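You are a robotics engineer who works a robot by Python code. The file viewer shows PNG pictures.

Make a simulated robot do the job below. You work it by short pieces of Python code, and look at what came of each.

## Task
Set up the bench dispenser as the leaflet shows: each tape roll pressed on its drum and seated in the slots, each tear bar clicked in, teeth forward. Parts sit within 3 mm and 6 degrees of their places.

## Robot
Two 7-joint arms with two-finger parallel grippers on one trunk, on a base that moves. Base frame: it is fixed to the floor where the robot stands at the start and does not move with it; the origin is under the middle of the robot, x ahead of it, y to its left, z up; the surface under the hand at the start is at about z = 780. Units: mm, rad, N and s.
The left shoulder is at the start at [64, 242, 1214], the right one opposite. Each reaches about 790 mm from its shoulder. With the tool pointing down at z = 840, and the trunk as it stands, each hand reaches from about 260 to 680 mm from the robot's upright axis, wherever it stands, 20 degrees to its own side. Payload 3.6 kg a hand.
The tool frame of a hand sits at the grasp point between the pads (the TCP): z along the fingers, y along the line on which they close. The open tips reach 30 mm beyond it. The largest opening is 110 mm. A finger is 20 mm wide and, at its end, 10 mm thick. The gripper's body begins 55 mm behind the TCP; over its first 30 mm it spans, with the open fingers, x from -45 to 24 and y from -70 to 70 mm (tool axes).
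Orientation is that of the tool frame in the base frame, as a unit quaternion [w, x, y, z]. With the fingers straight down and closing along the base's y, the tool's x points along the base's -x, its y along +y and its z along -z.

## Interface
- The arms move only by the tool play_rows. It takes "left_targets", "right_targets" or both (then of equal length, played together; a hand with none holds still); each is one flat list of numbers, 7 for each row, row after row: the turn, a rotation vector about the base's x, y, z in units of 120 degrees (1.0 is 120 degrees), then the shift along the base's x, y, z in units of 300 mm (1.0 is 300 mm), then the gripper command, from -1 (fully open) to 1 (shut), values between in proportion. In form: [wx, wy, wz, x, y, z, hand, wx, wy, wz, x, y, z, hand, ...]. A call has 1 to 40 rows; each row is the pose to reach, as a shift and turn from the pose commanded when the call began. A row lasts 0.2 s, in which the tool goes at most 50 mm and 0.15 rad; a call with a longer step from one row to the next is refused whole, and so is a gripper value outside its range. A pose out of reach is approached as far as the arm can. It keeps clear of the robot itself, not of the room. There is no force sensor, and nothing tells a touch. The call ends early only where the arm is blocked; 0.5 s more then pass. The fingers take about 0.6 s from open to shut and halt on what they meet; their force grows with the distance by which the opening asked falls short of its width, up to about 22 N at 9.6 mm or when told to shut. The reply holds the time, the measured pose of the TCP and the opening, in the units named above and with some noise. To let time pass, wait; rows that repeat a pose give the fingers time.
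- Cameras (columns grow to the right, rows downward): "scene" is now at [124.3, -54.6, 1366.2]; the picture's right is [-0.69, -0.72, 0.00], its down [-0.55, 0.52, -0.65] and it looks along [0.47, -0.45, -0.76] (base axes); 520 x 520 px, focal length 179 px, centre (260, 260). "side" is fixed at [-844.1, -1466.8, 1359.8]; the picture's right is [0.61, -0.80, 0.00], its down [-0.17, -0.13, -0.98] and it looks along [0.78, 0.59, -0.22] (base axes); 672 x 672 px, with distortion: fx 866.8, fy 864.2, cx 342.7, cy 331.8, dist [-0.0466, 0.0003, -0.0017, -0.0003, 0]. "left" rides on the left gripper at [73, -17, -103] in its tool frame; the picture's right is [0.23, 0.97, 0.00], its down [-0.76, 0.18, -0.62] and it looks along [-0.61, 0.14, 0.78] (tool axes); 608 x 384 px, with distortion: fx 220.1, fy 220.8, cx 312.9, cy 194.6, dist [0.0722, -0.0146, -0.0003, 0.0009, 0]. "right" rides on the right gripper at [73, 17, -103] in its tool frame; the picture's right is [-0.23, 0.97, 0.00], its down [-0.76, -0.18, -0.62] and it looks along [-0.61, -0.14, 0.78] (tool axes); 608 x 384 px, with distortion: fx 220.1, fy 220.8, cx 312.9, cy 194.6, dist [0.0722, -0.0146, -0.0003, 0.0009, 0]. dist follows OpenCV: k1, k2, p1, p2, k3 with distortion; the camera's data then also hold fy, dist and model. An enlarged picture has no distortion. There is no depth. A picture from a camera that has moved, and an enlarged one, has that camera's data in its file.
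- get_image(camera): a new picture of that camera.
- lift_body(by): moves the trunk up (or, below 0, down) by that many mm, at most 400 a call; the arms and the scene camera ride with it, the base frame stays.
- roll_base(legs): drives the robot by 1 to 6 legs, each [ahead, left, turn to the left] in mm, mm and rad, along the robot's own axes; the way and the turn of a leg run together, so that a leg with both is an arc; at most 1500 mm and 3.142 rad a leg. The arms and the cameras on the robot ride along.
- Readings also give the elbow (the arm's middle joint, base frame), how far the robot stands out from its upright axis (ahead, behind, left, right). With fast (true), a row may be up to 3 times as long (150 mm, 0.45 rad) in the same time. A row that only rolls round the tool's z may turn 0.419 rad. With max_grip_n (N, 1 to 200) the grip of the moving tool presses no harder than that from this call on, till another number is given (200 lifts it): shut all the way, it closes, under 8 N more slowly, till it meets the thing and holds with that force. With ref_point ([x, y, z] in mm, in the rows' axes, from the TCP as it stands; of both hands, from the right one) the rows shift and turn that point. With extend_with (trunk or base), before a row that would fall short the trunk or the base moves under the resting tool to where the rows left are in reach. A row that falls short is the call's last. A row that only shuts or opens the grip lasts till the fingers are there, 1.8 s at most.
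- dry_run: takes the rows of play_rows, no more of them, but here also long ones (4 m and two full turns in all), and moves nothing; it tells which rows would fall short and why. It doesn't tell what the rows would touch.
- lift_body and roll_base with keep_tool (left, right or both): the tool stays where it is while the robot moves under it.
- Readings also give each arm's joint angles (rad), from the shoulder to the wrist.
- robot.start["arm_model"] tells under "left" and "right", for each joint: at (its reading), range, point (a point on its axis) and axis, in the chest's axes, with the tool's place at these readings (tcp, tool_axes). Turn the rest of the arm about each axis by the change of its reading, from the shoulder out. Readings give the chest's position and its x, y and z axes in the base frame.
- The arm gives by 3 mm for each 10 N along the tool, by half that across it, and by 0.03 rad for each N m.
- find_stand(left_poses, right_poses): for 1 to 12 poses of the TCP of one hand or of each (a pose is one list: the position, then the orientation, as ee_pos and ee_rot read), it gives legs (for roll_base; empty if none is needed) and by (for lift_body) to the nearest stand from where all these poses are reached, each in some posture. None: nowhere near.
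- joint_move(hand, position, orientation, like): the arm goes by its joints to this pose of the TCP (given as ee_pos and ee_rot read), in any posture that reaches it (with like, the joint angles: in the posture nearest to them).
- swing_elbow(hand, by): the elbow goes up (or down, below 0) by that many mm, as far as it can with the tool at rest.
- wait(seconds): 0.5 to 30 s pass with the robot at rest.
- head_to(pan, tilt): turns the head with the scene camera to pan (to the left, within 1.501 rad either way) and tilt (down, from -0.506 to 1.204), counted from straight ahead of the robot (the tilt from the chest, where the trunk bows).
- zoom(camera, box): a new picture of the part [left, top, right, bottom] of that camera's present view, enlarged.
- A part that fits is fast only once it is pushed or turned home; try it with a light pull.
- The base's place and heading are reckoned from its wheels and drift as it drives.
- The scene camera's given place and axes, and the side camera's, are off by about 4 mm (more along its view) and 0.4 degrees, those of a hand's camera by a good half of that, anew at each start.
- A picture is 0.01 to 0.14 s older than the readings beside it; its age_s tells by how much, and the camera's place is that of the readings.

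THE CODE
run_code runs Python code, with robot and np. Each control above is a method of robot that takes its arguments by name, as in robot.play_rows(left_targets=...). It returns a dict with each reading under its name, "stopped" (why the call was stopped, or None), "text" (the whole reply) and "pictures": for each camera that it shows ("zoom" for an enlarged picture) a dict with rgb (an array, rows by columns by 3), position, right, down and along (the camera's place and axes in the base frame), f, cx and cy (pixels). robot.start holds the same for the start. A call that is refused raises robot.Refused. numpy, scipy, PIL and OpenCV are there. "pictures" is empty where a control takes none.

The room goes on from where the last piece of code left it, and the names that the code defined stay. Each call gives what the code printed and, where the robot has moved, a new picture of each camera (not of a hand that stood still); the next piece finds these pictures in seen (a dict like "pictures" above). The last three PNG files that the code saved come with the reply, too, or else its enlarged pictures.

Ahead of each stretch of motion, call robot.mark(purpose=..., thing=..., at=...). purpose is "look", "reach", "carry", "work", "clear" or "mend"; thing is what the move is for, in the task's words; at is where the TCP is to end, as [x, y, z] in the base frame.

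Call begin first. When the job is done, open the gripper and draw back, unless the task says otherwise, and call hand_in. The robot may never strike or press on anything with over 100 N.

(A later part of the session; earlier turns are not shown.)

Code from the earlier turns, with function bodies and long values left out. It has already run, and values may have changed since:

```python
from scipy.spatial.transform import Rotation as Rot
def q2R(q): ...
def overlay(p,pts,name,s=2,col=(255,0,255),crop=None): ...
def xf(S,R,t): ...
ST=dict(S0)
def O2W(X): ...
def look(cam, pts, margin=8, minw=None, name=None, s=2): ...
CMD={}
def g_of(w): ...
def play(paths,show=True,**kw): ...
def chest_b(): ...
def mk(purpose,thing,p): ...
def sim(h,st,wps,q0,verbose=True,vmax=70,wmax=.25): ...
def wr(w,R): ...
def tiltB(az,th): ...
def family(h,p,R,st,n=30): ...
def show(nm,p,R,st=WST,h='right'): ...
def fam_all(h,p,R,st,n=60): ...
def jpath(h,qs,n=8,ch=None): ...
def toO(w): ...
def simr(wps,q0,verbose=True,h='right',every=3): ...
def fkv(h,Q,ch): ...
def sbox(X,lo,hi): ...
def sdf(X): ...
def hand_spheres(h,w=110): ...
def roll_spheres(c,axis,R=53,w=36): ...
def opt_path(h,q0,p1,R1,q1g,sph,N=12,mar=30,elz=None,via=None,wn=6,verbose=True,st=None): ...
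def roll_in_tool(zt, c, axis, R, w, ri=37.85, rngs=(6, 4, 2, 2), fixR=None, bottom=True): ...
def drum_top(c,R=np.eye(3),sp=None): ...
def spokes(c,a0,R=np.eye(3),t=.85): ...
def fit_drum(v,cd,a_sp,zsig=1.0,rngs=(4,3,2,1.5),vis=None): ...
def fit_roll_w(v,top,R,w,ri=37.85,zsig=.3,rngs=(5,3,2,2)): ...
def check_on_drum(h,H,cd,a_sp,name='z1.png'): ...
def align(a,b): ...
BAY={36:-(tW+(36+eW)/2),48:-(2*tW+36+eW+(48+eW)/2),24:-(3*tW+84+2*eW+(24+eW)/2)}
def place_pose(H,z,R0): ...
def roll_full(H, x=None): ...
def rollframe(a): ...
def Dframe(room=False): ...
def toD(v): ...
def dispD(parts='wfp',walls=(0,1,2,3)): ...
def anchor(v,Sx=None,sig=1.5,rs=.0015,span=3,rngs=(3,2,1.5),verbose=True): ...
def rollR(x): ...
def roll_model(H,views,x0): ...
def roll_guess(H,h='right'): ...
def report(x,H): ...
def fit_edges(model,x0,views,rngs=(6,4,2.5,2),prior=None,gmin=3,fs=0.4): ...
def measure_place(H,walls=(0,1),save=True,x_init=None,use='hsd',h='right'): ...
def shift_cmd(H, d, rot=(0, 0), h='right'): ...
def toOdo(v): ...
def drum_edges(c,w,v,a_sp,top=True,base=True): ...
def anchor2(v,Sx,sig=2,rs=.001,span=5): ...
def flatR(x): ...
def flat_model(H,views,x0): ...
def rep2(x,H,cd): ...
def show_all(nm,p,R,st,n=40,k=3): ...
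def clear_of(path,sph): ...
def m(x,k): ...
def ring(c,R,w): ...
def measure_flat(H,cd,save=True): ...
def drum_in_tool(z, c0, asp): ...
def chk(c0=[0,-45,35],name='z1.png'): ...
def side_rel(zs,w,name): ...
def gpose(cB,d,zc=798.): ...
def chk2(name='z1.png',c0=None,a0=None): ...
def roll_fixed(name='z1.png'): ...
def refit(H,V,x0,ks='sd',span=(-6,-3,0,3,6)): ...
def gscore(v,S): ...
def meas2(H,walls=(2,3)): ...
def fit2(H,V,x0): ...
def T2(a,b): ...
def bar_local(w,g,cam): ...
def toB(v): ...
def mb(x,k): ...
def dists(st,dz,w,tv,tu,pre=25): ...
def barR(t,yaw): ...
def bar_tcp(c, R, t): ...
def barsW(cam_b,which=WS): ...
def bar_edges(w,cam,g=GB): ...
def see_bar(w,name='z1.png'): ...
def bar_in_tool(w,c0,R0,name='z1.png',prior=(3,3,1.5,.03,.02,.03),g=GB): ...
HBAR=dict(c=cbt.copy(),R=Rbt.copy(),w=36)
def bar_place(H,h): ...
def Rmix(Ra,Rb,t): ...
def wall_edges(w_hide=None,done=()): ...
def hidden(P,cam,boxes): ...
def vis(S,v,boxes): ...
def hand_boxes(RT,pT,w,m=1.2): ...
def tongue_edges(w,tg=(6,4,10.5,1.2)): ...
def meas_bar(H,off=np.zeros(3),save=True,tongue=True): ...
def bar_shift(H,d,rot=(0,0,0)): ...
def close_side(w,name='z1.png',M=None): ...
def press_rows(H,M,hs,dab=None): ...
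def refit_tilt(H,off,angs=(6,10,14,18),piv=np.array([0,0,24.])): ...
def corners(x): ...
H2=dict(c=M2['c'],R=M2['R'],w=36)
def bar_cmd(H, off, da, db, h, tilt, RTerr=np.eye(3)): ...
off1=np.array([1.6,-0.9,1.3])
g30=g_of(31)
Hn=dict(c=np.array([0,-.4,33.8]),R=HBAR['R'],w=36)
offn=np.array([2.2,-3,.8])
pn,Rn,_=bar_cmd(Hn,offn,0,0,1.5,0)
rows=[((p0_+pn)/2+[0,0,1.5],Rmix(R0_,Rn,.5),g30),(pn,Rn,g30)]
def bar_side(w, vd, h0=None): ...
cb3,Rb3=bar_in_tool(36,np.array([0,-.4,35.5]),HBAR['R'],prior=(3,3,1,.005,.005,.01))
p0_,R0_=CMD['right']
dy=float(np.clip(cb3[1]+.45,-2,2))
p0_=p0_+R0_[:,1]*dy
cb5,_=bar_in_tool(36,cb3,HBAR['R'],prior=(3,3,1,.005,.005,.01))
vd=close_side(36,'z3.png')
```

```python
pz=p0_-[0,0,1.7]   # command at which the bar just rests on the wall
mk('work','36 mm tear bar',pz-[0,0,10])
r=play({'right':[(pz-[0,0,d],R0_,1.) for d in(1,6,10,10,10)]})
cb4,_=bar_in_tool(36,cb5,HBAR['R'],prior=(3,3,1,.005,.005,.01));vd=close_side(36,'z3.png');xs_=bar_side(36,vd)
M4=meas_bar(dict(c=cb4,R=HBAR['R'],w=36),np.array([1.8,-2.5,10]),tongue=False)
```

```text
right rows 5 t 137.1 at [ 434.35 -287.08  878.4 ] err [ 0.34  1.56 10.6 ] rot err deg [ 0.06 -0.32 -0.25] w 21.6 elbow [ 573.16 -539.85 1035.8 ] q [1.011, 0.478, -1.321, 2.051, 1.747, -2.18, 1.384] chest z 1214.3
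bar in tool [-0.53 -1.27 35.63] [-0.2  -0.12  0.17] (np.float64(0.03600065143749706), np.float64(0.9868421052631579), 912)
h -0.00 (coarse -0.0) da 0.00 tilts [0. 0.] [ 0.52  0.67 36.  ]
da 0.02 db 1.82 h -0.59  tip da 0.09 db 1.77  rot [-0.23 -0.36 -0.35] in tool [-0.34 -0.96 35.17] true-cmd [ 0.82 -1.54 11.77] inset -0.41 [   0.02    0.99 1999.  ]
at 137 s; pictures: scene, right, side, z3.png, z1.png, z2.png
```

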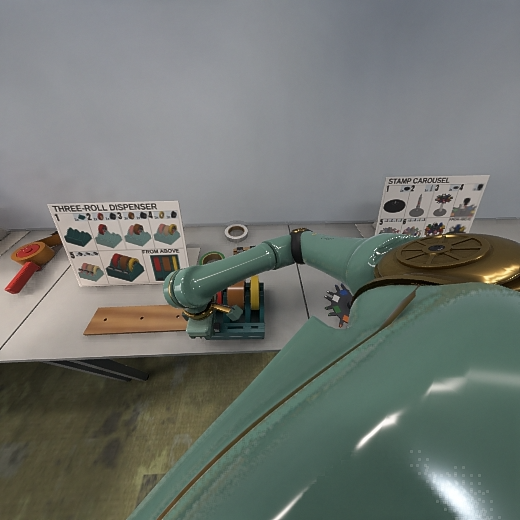

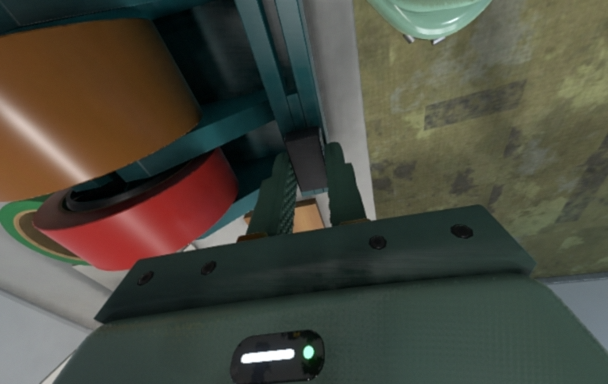

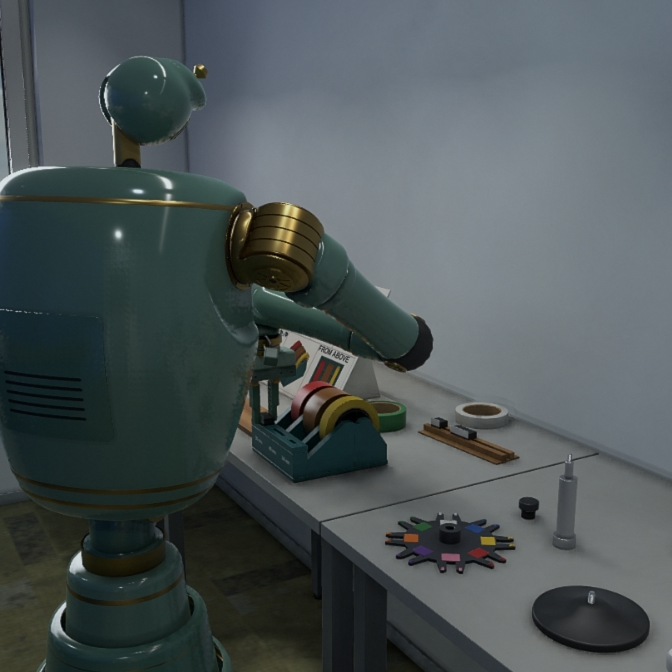

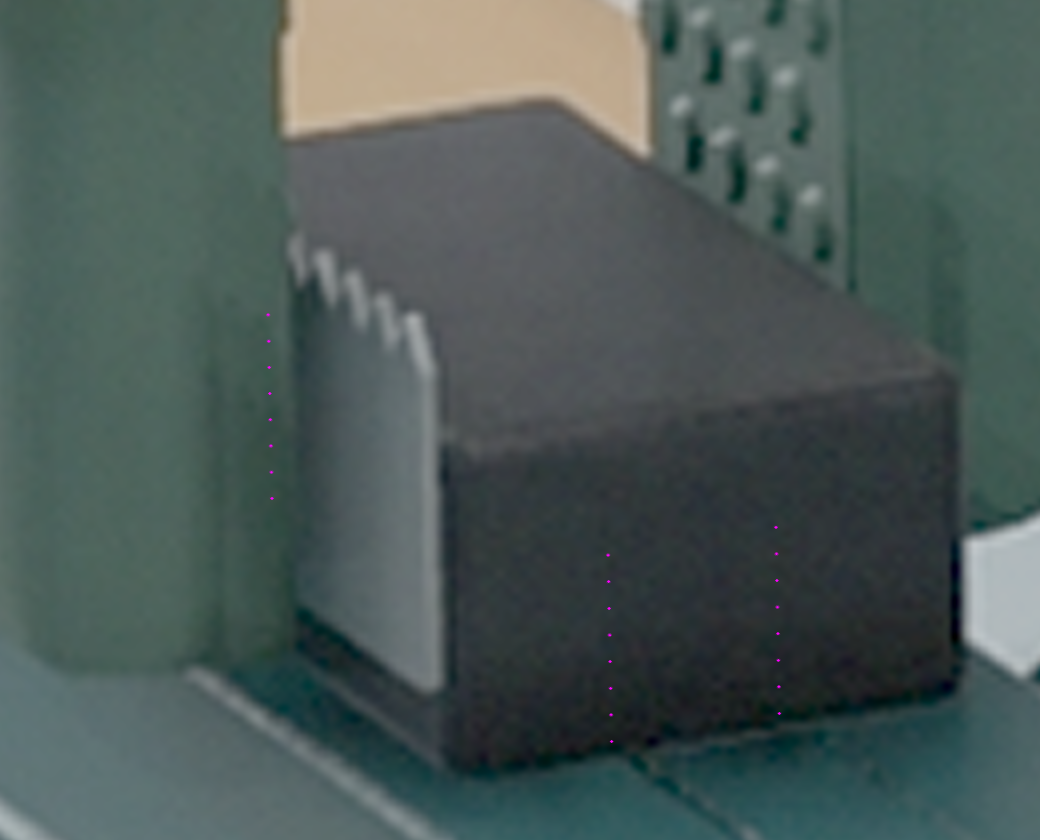

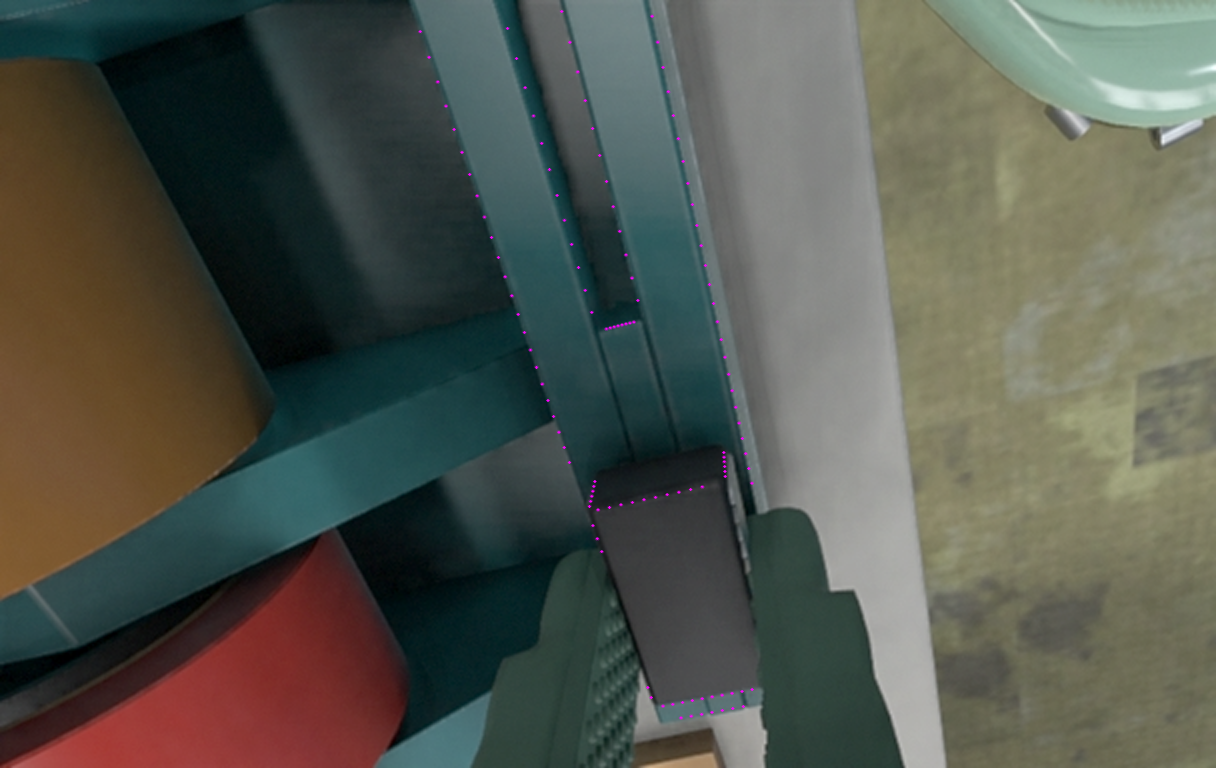

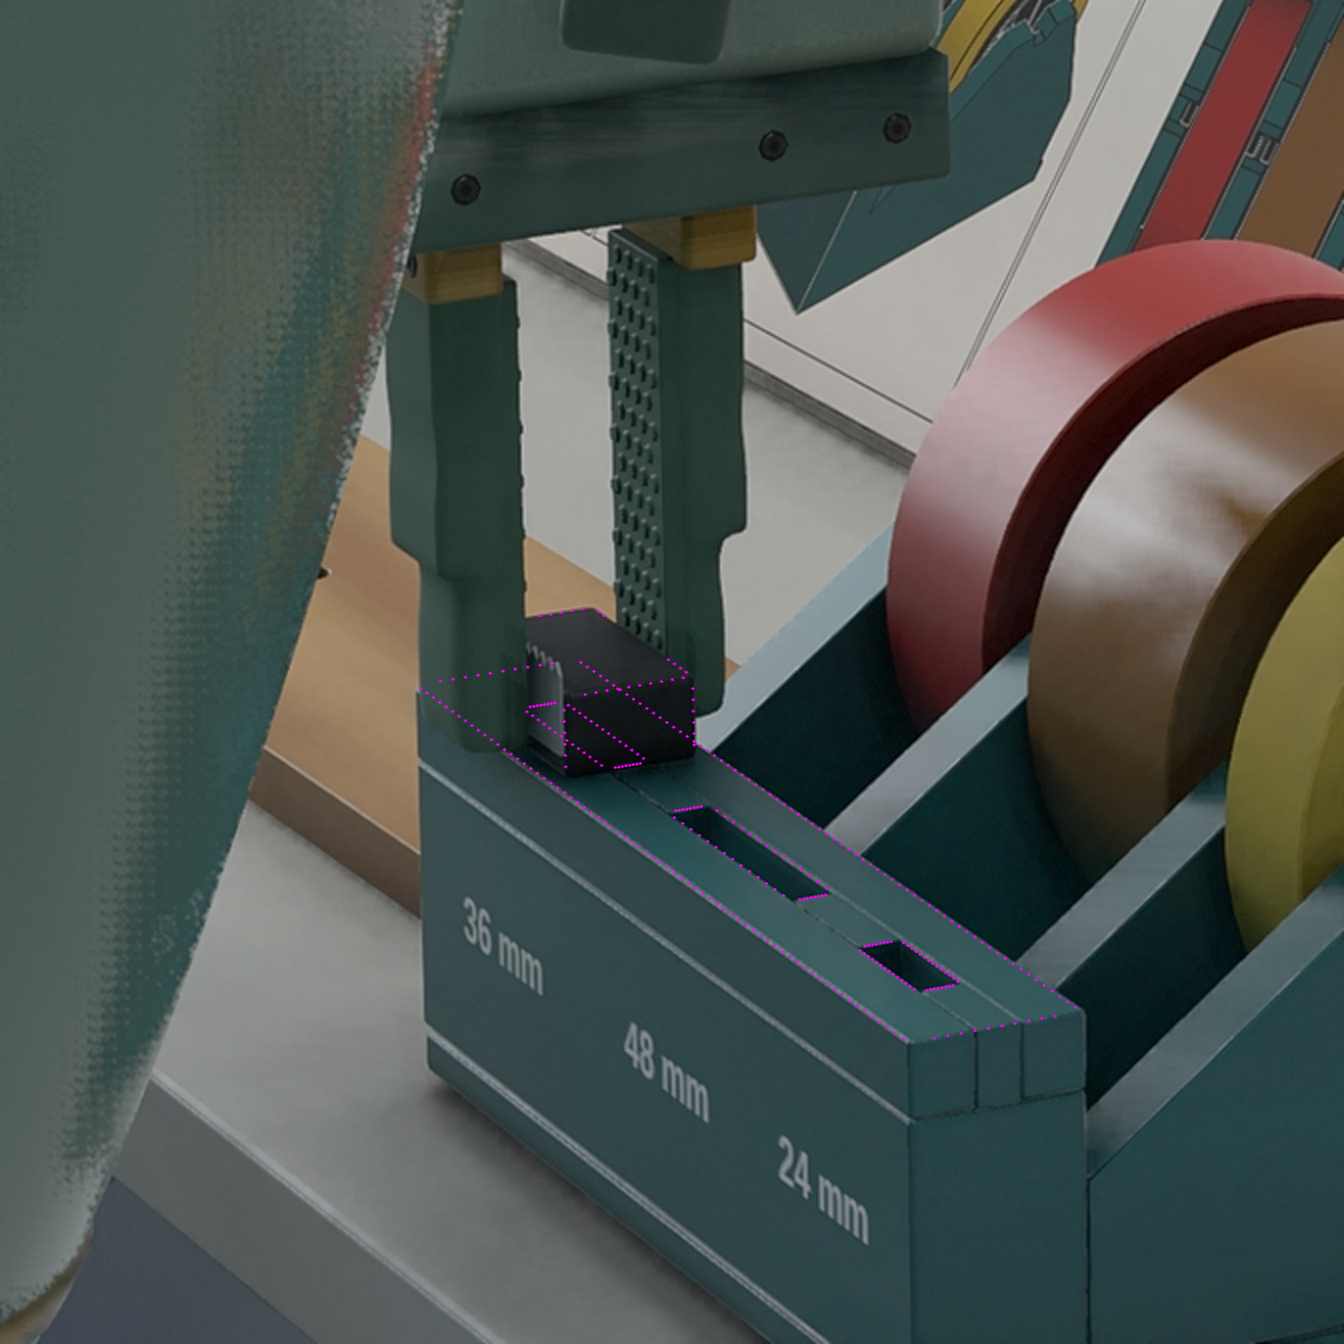

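```python
r=play({'right':[(pz-[0,0,d],R0_,1.) for d in(5,2.2)]})
vd=close_side(36,'z3.png');xs_=bar_side(36,vd)
r=play({'right':[(pz+[0,0,d],R0_,1.) for d in(-2.2,-2.2,0.5,3.5)]},max_grip_n=3)
vd=close_side(36,'z3.png');xs_=bar_side(36,vd)
```

```text
right rows 2 t 137.7 at [ 434.35 -287.08  878.6 ] err [0.34 1.56 3.  ] rot err deg [-0.03 -0.25 -0.25] w 21.6 elbow [ 570.65 -539.84 1030.9 ] q [1.016, 0.48, -1.325, 2.054, 1.752, -2.178, 1.388] chest z 1210.0
h 0.19 (coarse 0.1) da -0.70 tilts [-0.3 -0.6] [ 0.18  0.92 50.  ]
right rows 4 t 138.8 at [ 435.35 -288.39  882.3 ] err [1.34 0.25 1.  ] rot err deg [ 0.1   0.35 -0.25] w 22.4 elbow [ 574.54 -541.55 1032.9 ] q [1.026, 0.483, -1.321, 2.058, 1.772, -2.176, 1.389] chest z 1210.2
h 3.60 (coarse 3.6) da -0.83 tilts [-0.3 -0.3] [ 0.32  0.77 53.  ]
at 139 s; pictures: scene, right, side, z3.png, z2.png
```

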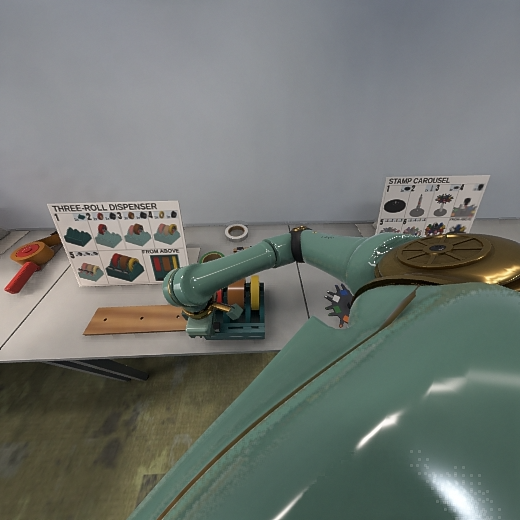

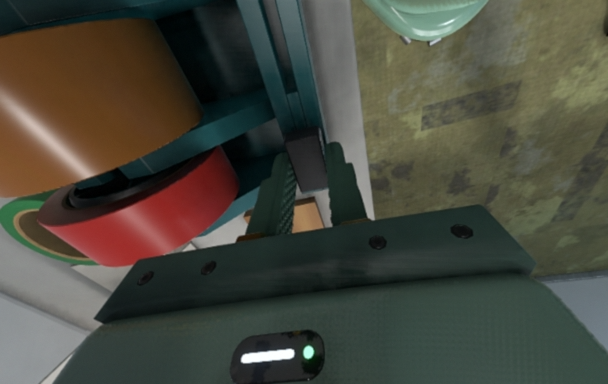

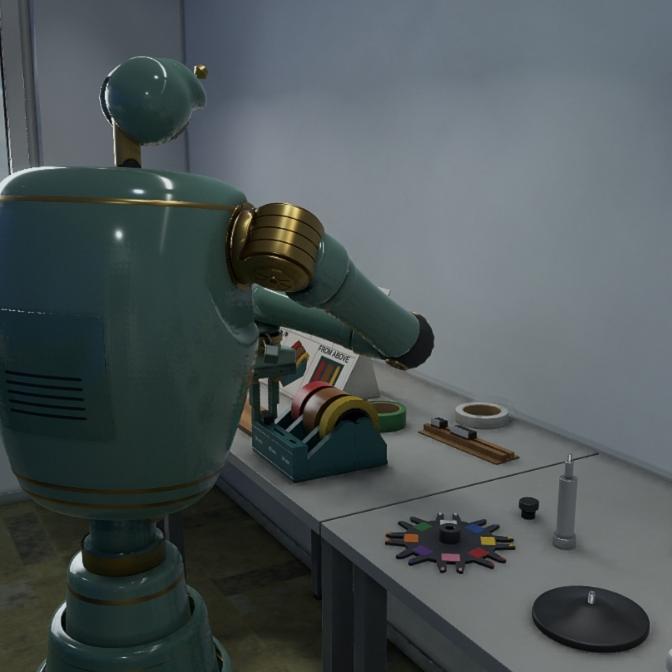

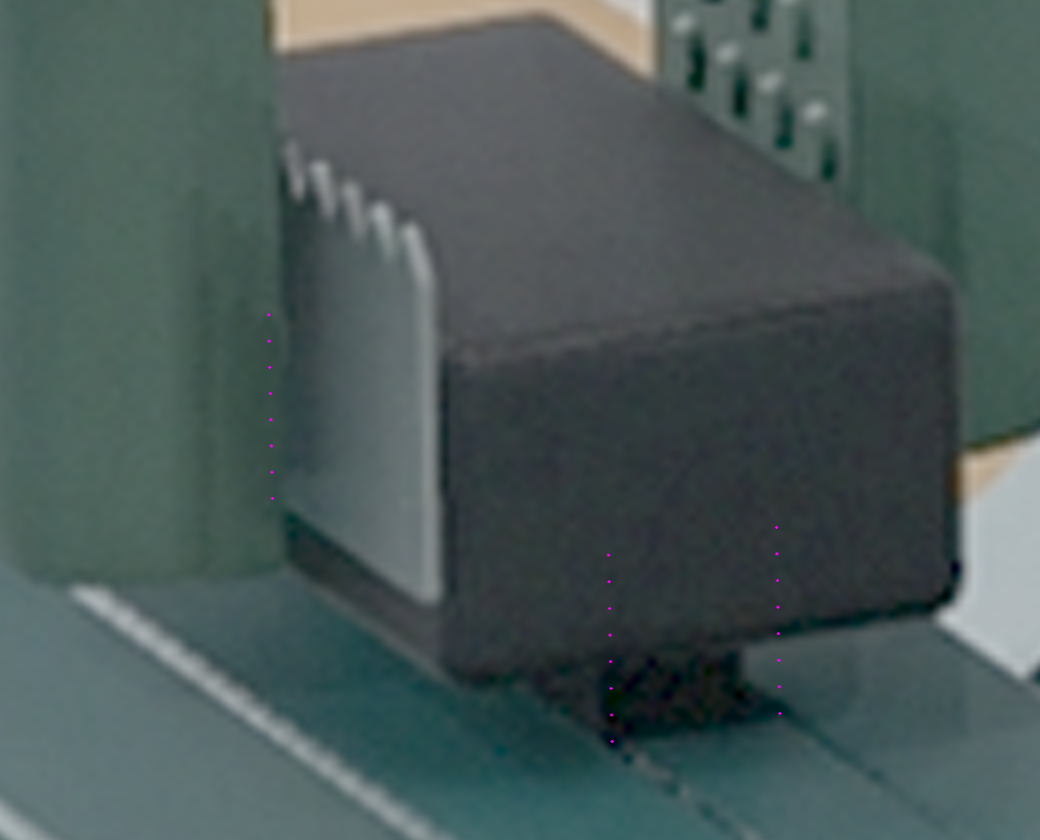

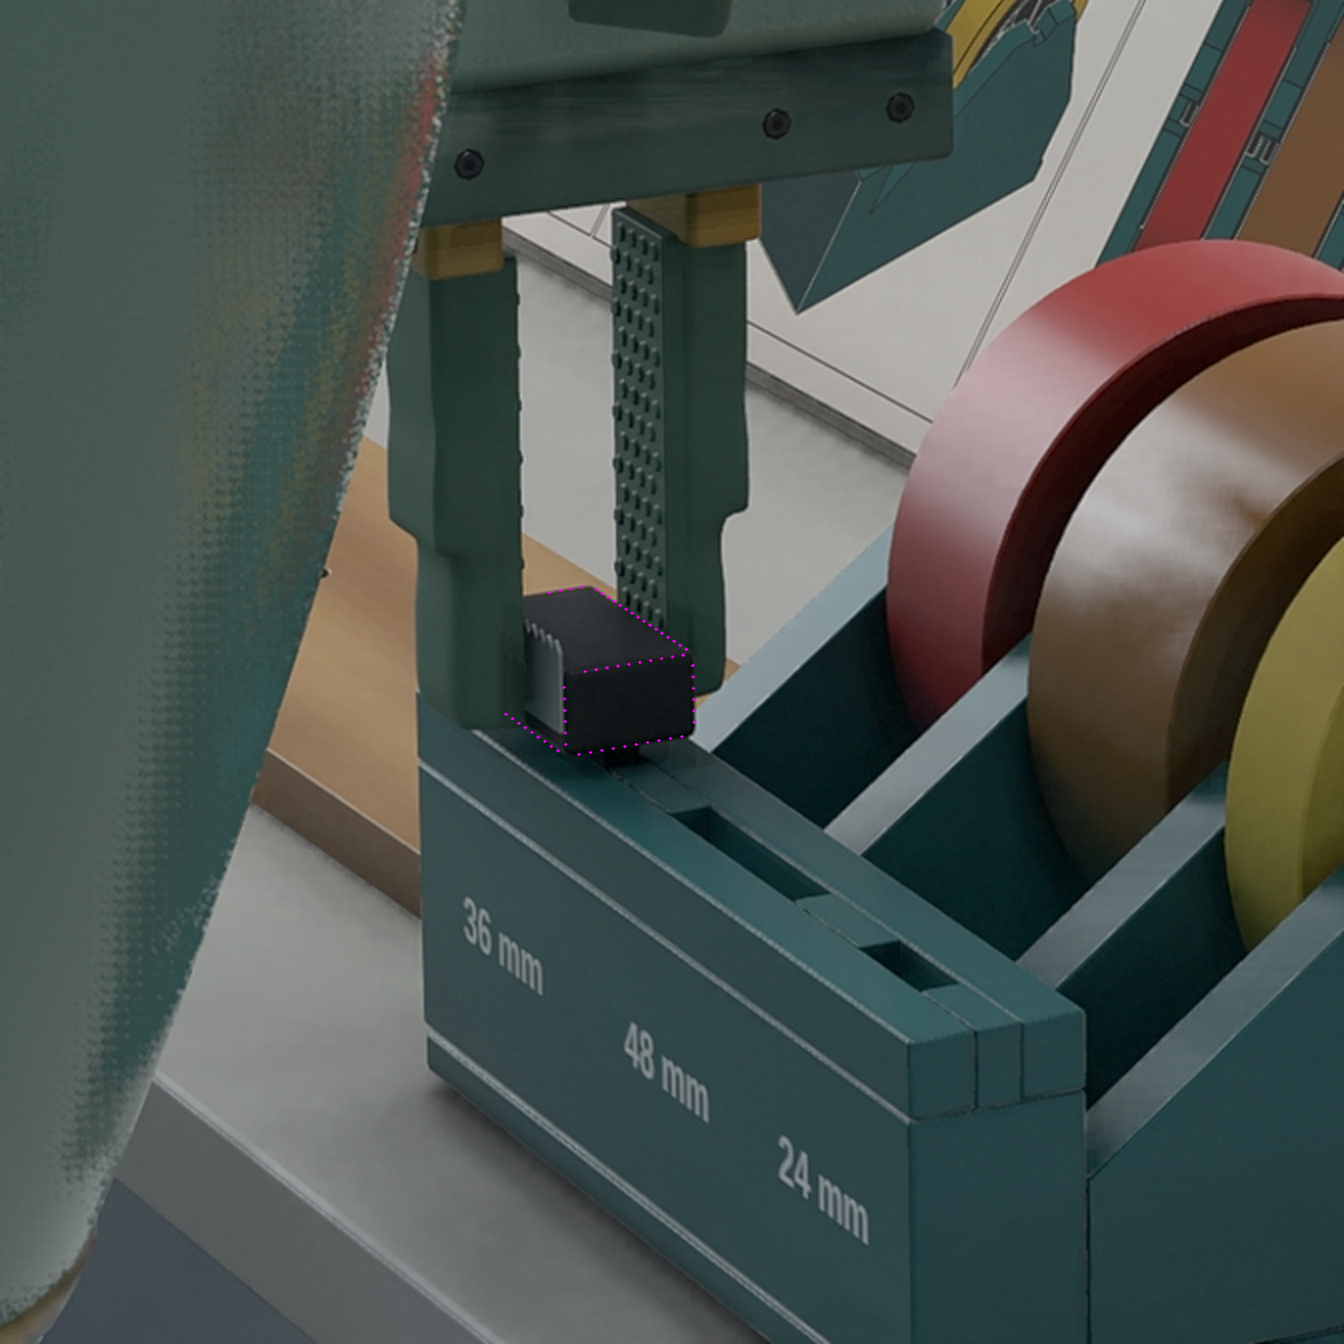

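```python
p=robot.get_image(camera='scene')['pictures']['scene']
for box,nm in(([62,244,112,294],'z1.png'),([98,240,150,292],'z2.png'),([142,240,194,292],'z3.png')):
    z=robot.zoom(camera='scene',box=[float(b) for b in box])['pictures']['zoom'];overlay(z,np.zeros((0,3)),nm,2)
```

```text
at 139 s; pictures: z1.png, z2.png, z3.png
```

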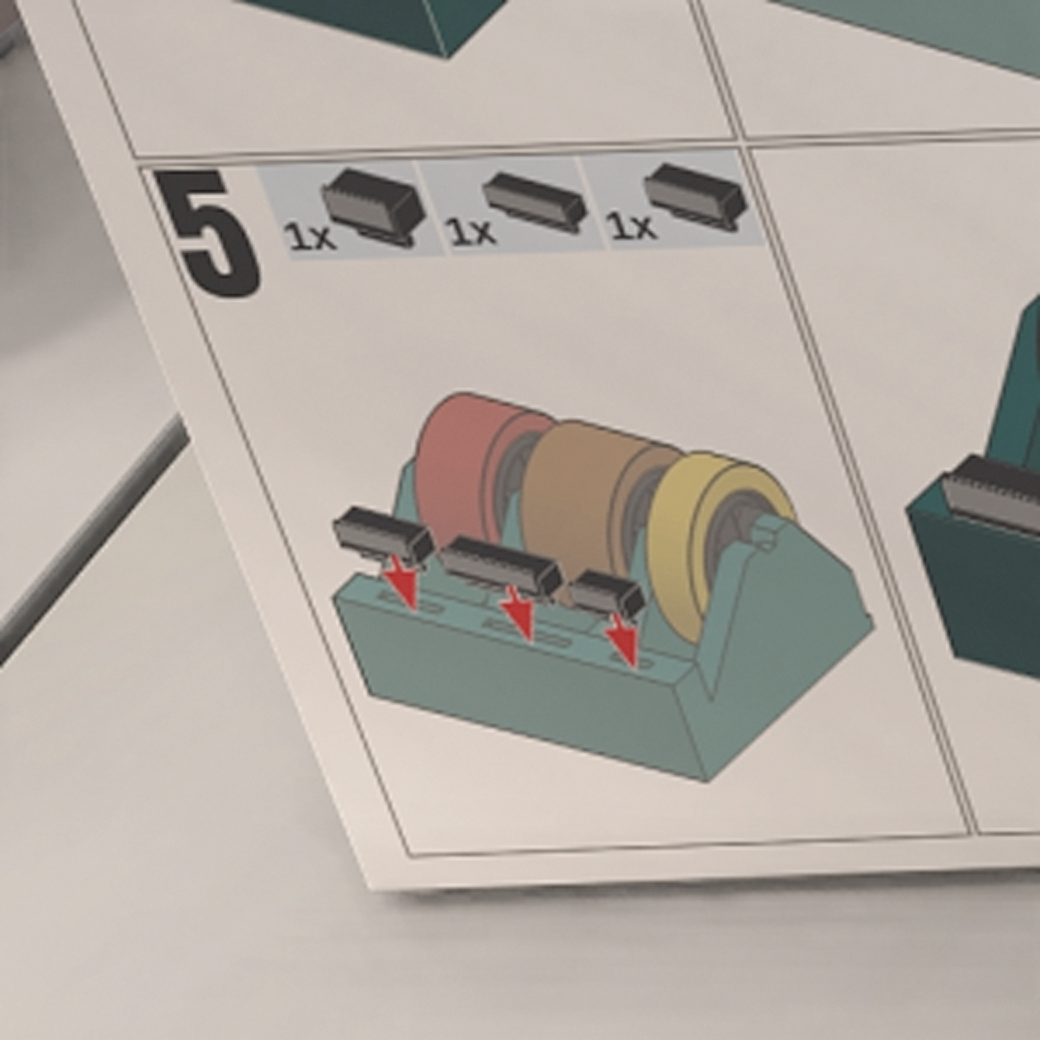

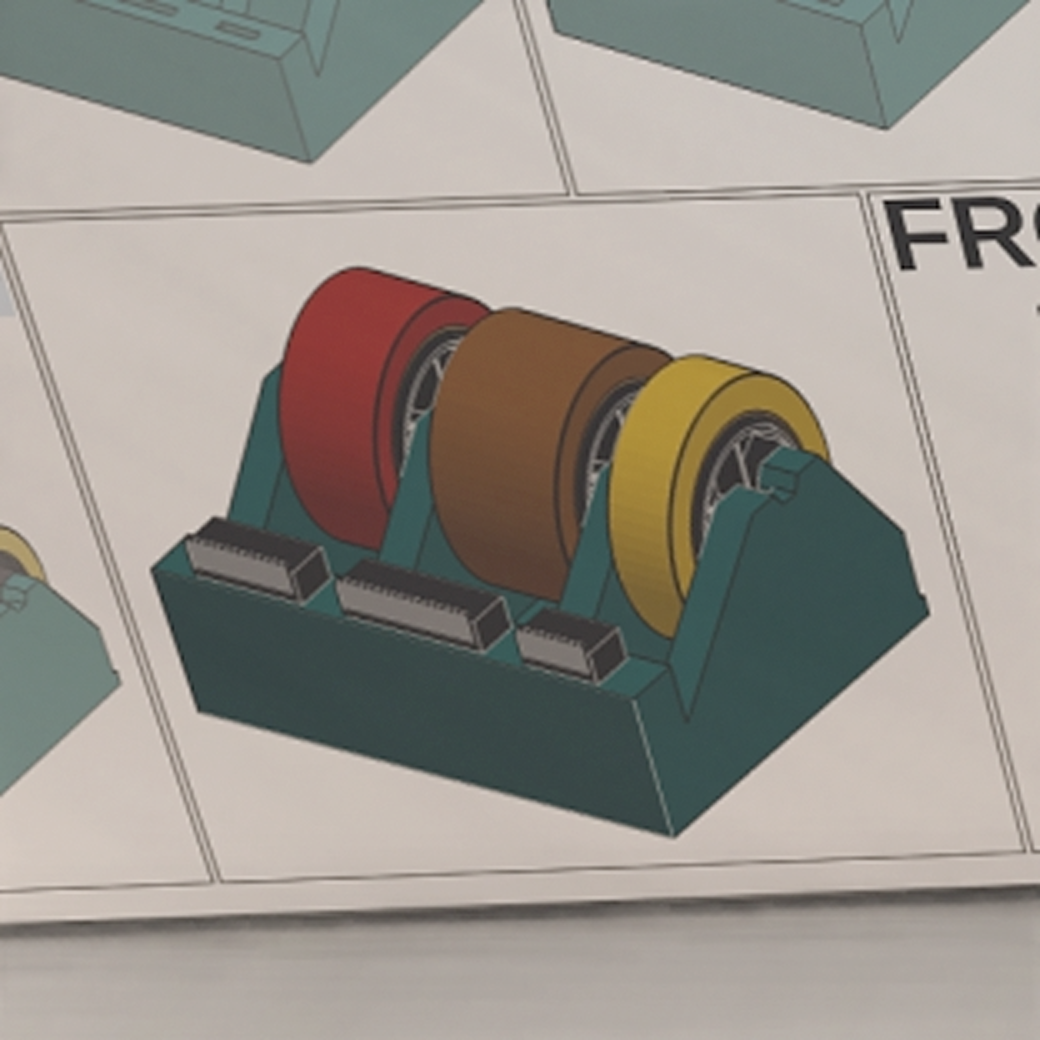

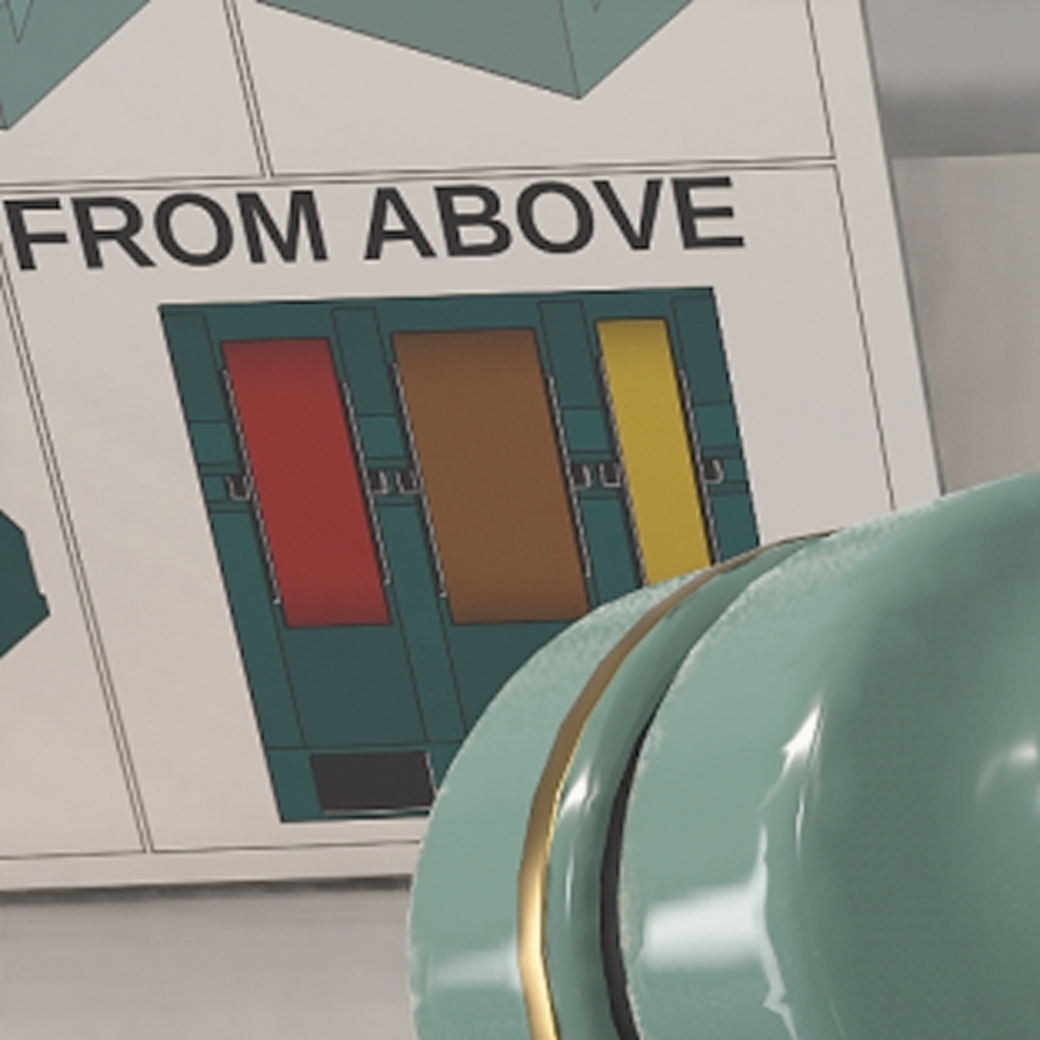

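```python
R,t=Dframe();ea=R[:,0];eb=R[:,1];ez=np.array([0,0,1.])
pB=pz.copy();pB[2]=0   # lateral command that is centred on the bar
def P(da,db,z): return pB+ea*da+eb*db+ez*z
mk('work','36 mm tear bar',P(3.5,-1,876))
r=play({'right':[(P(0,0,878.5),R0_,1.),(P(0,0,878.5),R0_,g30)]},max_grip_n=200)
r=play({'right':[(P(.5,0,888),R0_,g30),(P(2,-.5,897),R0_,g30),(P(3.5,-1,897),R0_,1.),(P(3.5,-1,896),R0_,1.),(P(3.5,-1,893),R0_,1.)]})
z=look('right',np.array([[a,BAY[36]+b,858.] for a in(-5,35) for b in(-28,22)])@R.T+t-R@[2,-2,0],name='z1.png',s=2)
box2=np.array([[a,b,zz] for a in(-3,45) for b in(BAY[36]+45,BAY[36]-75) for zz in(835,885)]);zs=look('side',O2W(box2@R.T+t),name='z2.png',s=1.5)
```

```text
right rows 2 t 139.5 at [ 433.65 -286.18  880.7 ] err [-0.36  2.46  2.2 ] rot err deg [ 0.03  0.25 -0.25] w 31.0 elbow [ 573.22 -538.96 1033.6 ] q [1.025, 0.48, -1.325, 2.054, 1.766, -2.176, 1.389] chest z 1210.2
right rows 5 t 140.8 at [ 437.54 -289.95  894.9 ] err [ 0.06 -0.22  1.9 ] rot err deg [ 0.13  0.19 -0.25] w 0.3 elbow [ 577.33 -539.16 1043.8 ] q [1.052, 0.492, -1.309, 2.079, 1.826, -2.208, 1.419] chest z 1209.8
at 141 s; pictures: scene, right, side, z1.png, z2.png
```

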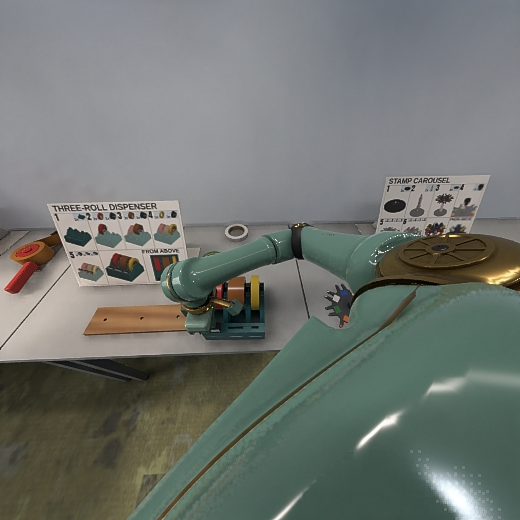

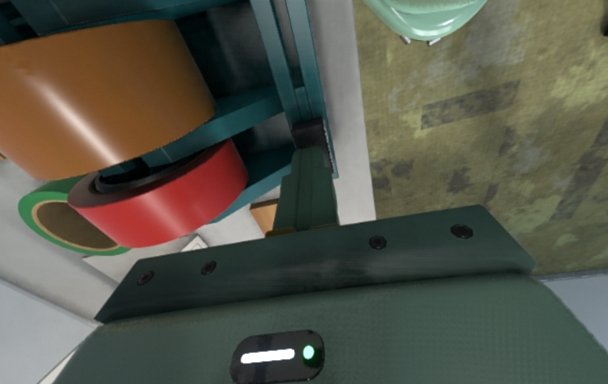

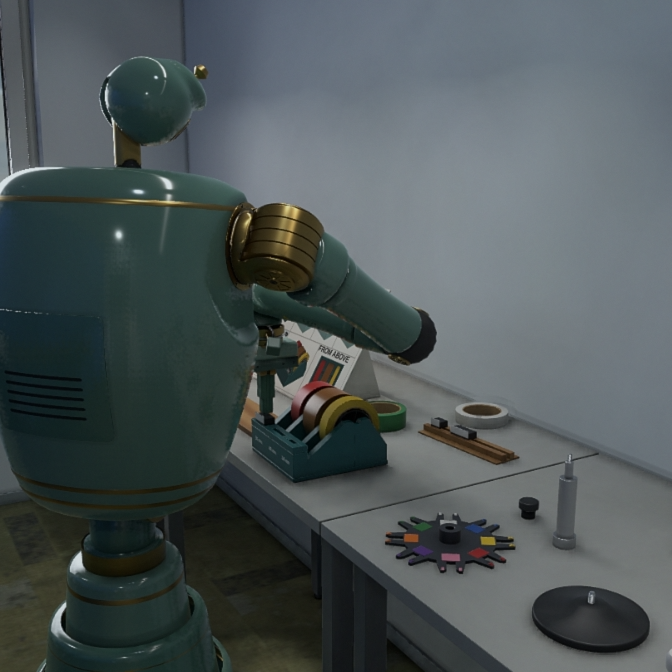

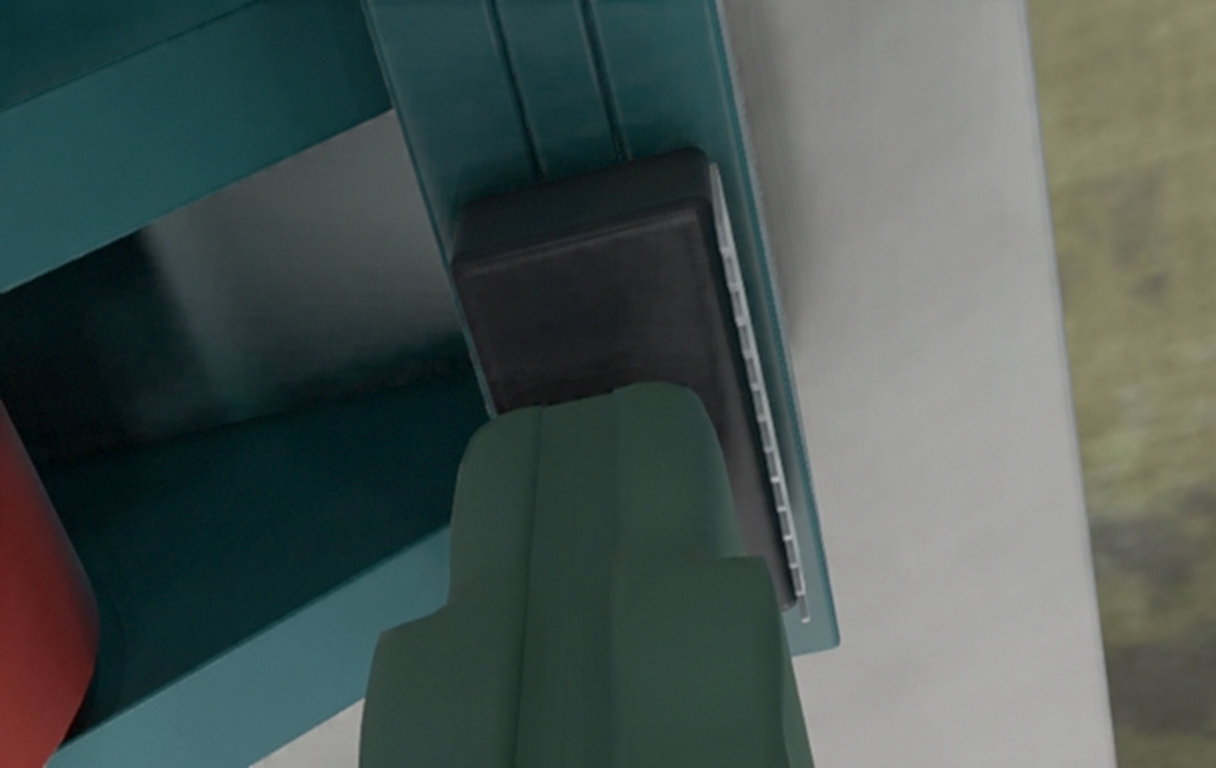

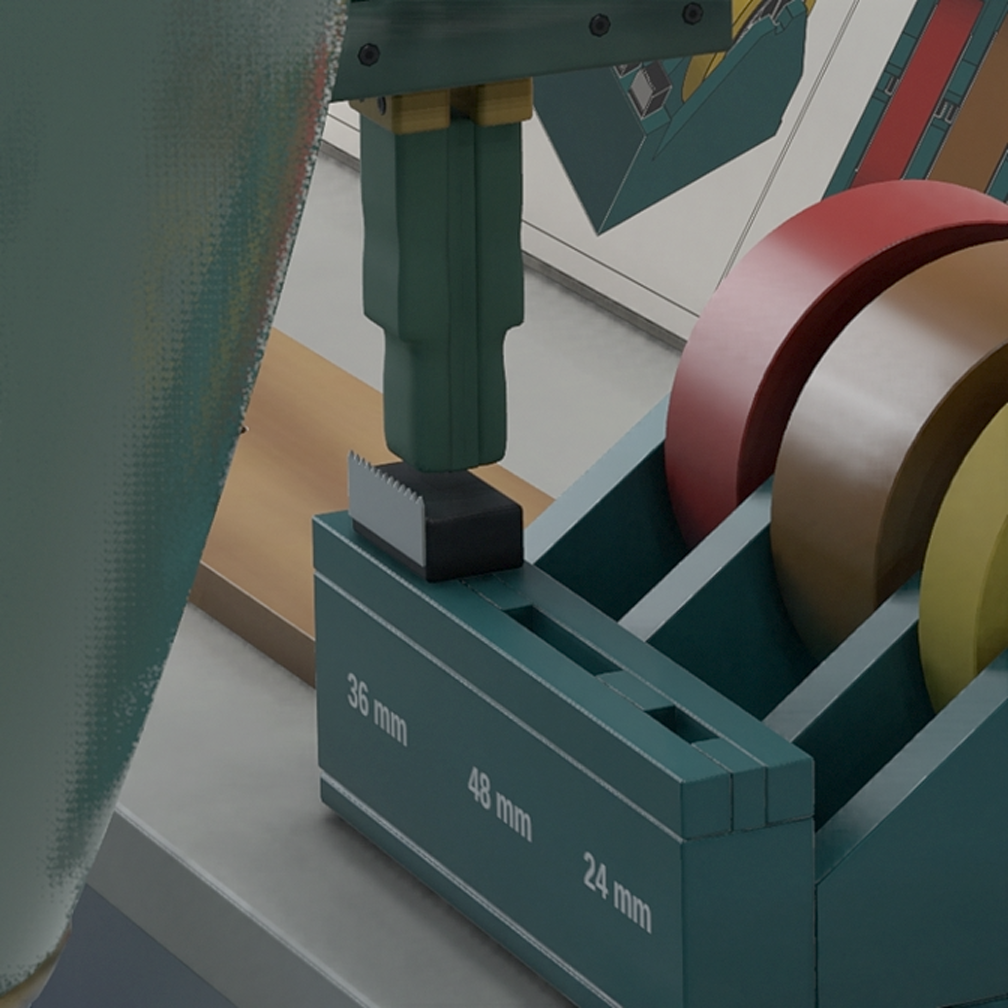

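```python
vd=close_side(36,'z3.png');xs_=bar_side(36,vd)
r=play({'right':[(P(3.5,-1,zc),R0_,1.) for zc in(888,882,877,875,875,875)]})
vd=close_side(36,'z3.png');xs_=bar_side(36,vd)
```

```text
h 0.31 (coarse 0.1) da -0.32 tilts [0.3 0.3] [ 0.44  0.83 54.  ]
right rows 6 t 142.1 at [ 437.96 -290.43  891.7 ] err [ 0.48 -0.7  16.7 ] rot err deg [ 0.22  0.13 -0.09] w 0.3 elbow [ 576.94 -541.06 1038.5 ] q [1.038, 0.49, -1.309, 2.066, 1.801, -2.197, 1.396] chest z 1212.0
h -0.00 (coarse -0.0) da 0.00 tilts [0. 0.] [ 0.64  0.64 44.  ]
at 142 s; pictures: scene, right, side, z3.png, z2.png
```

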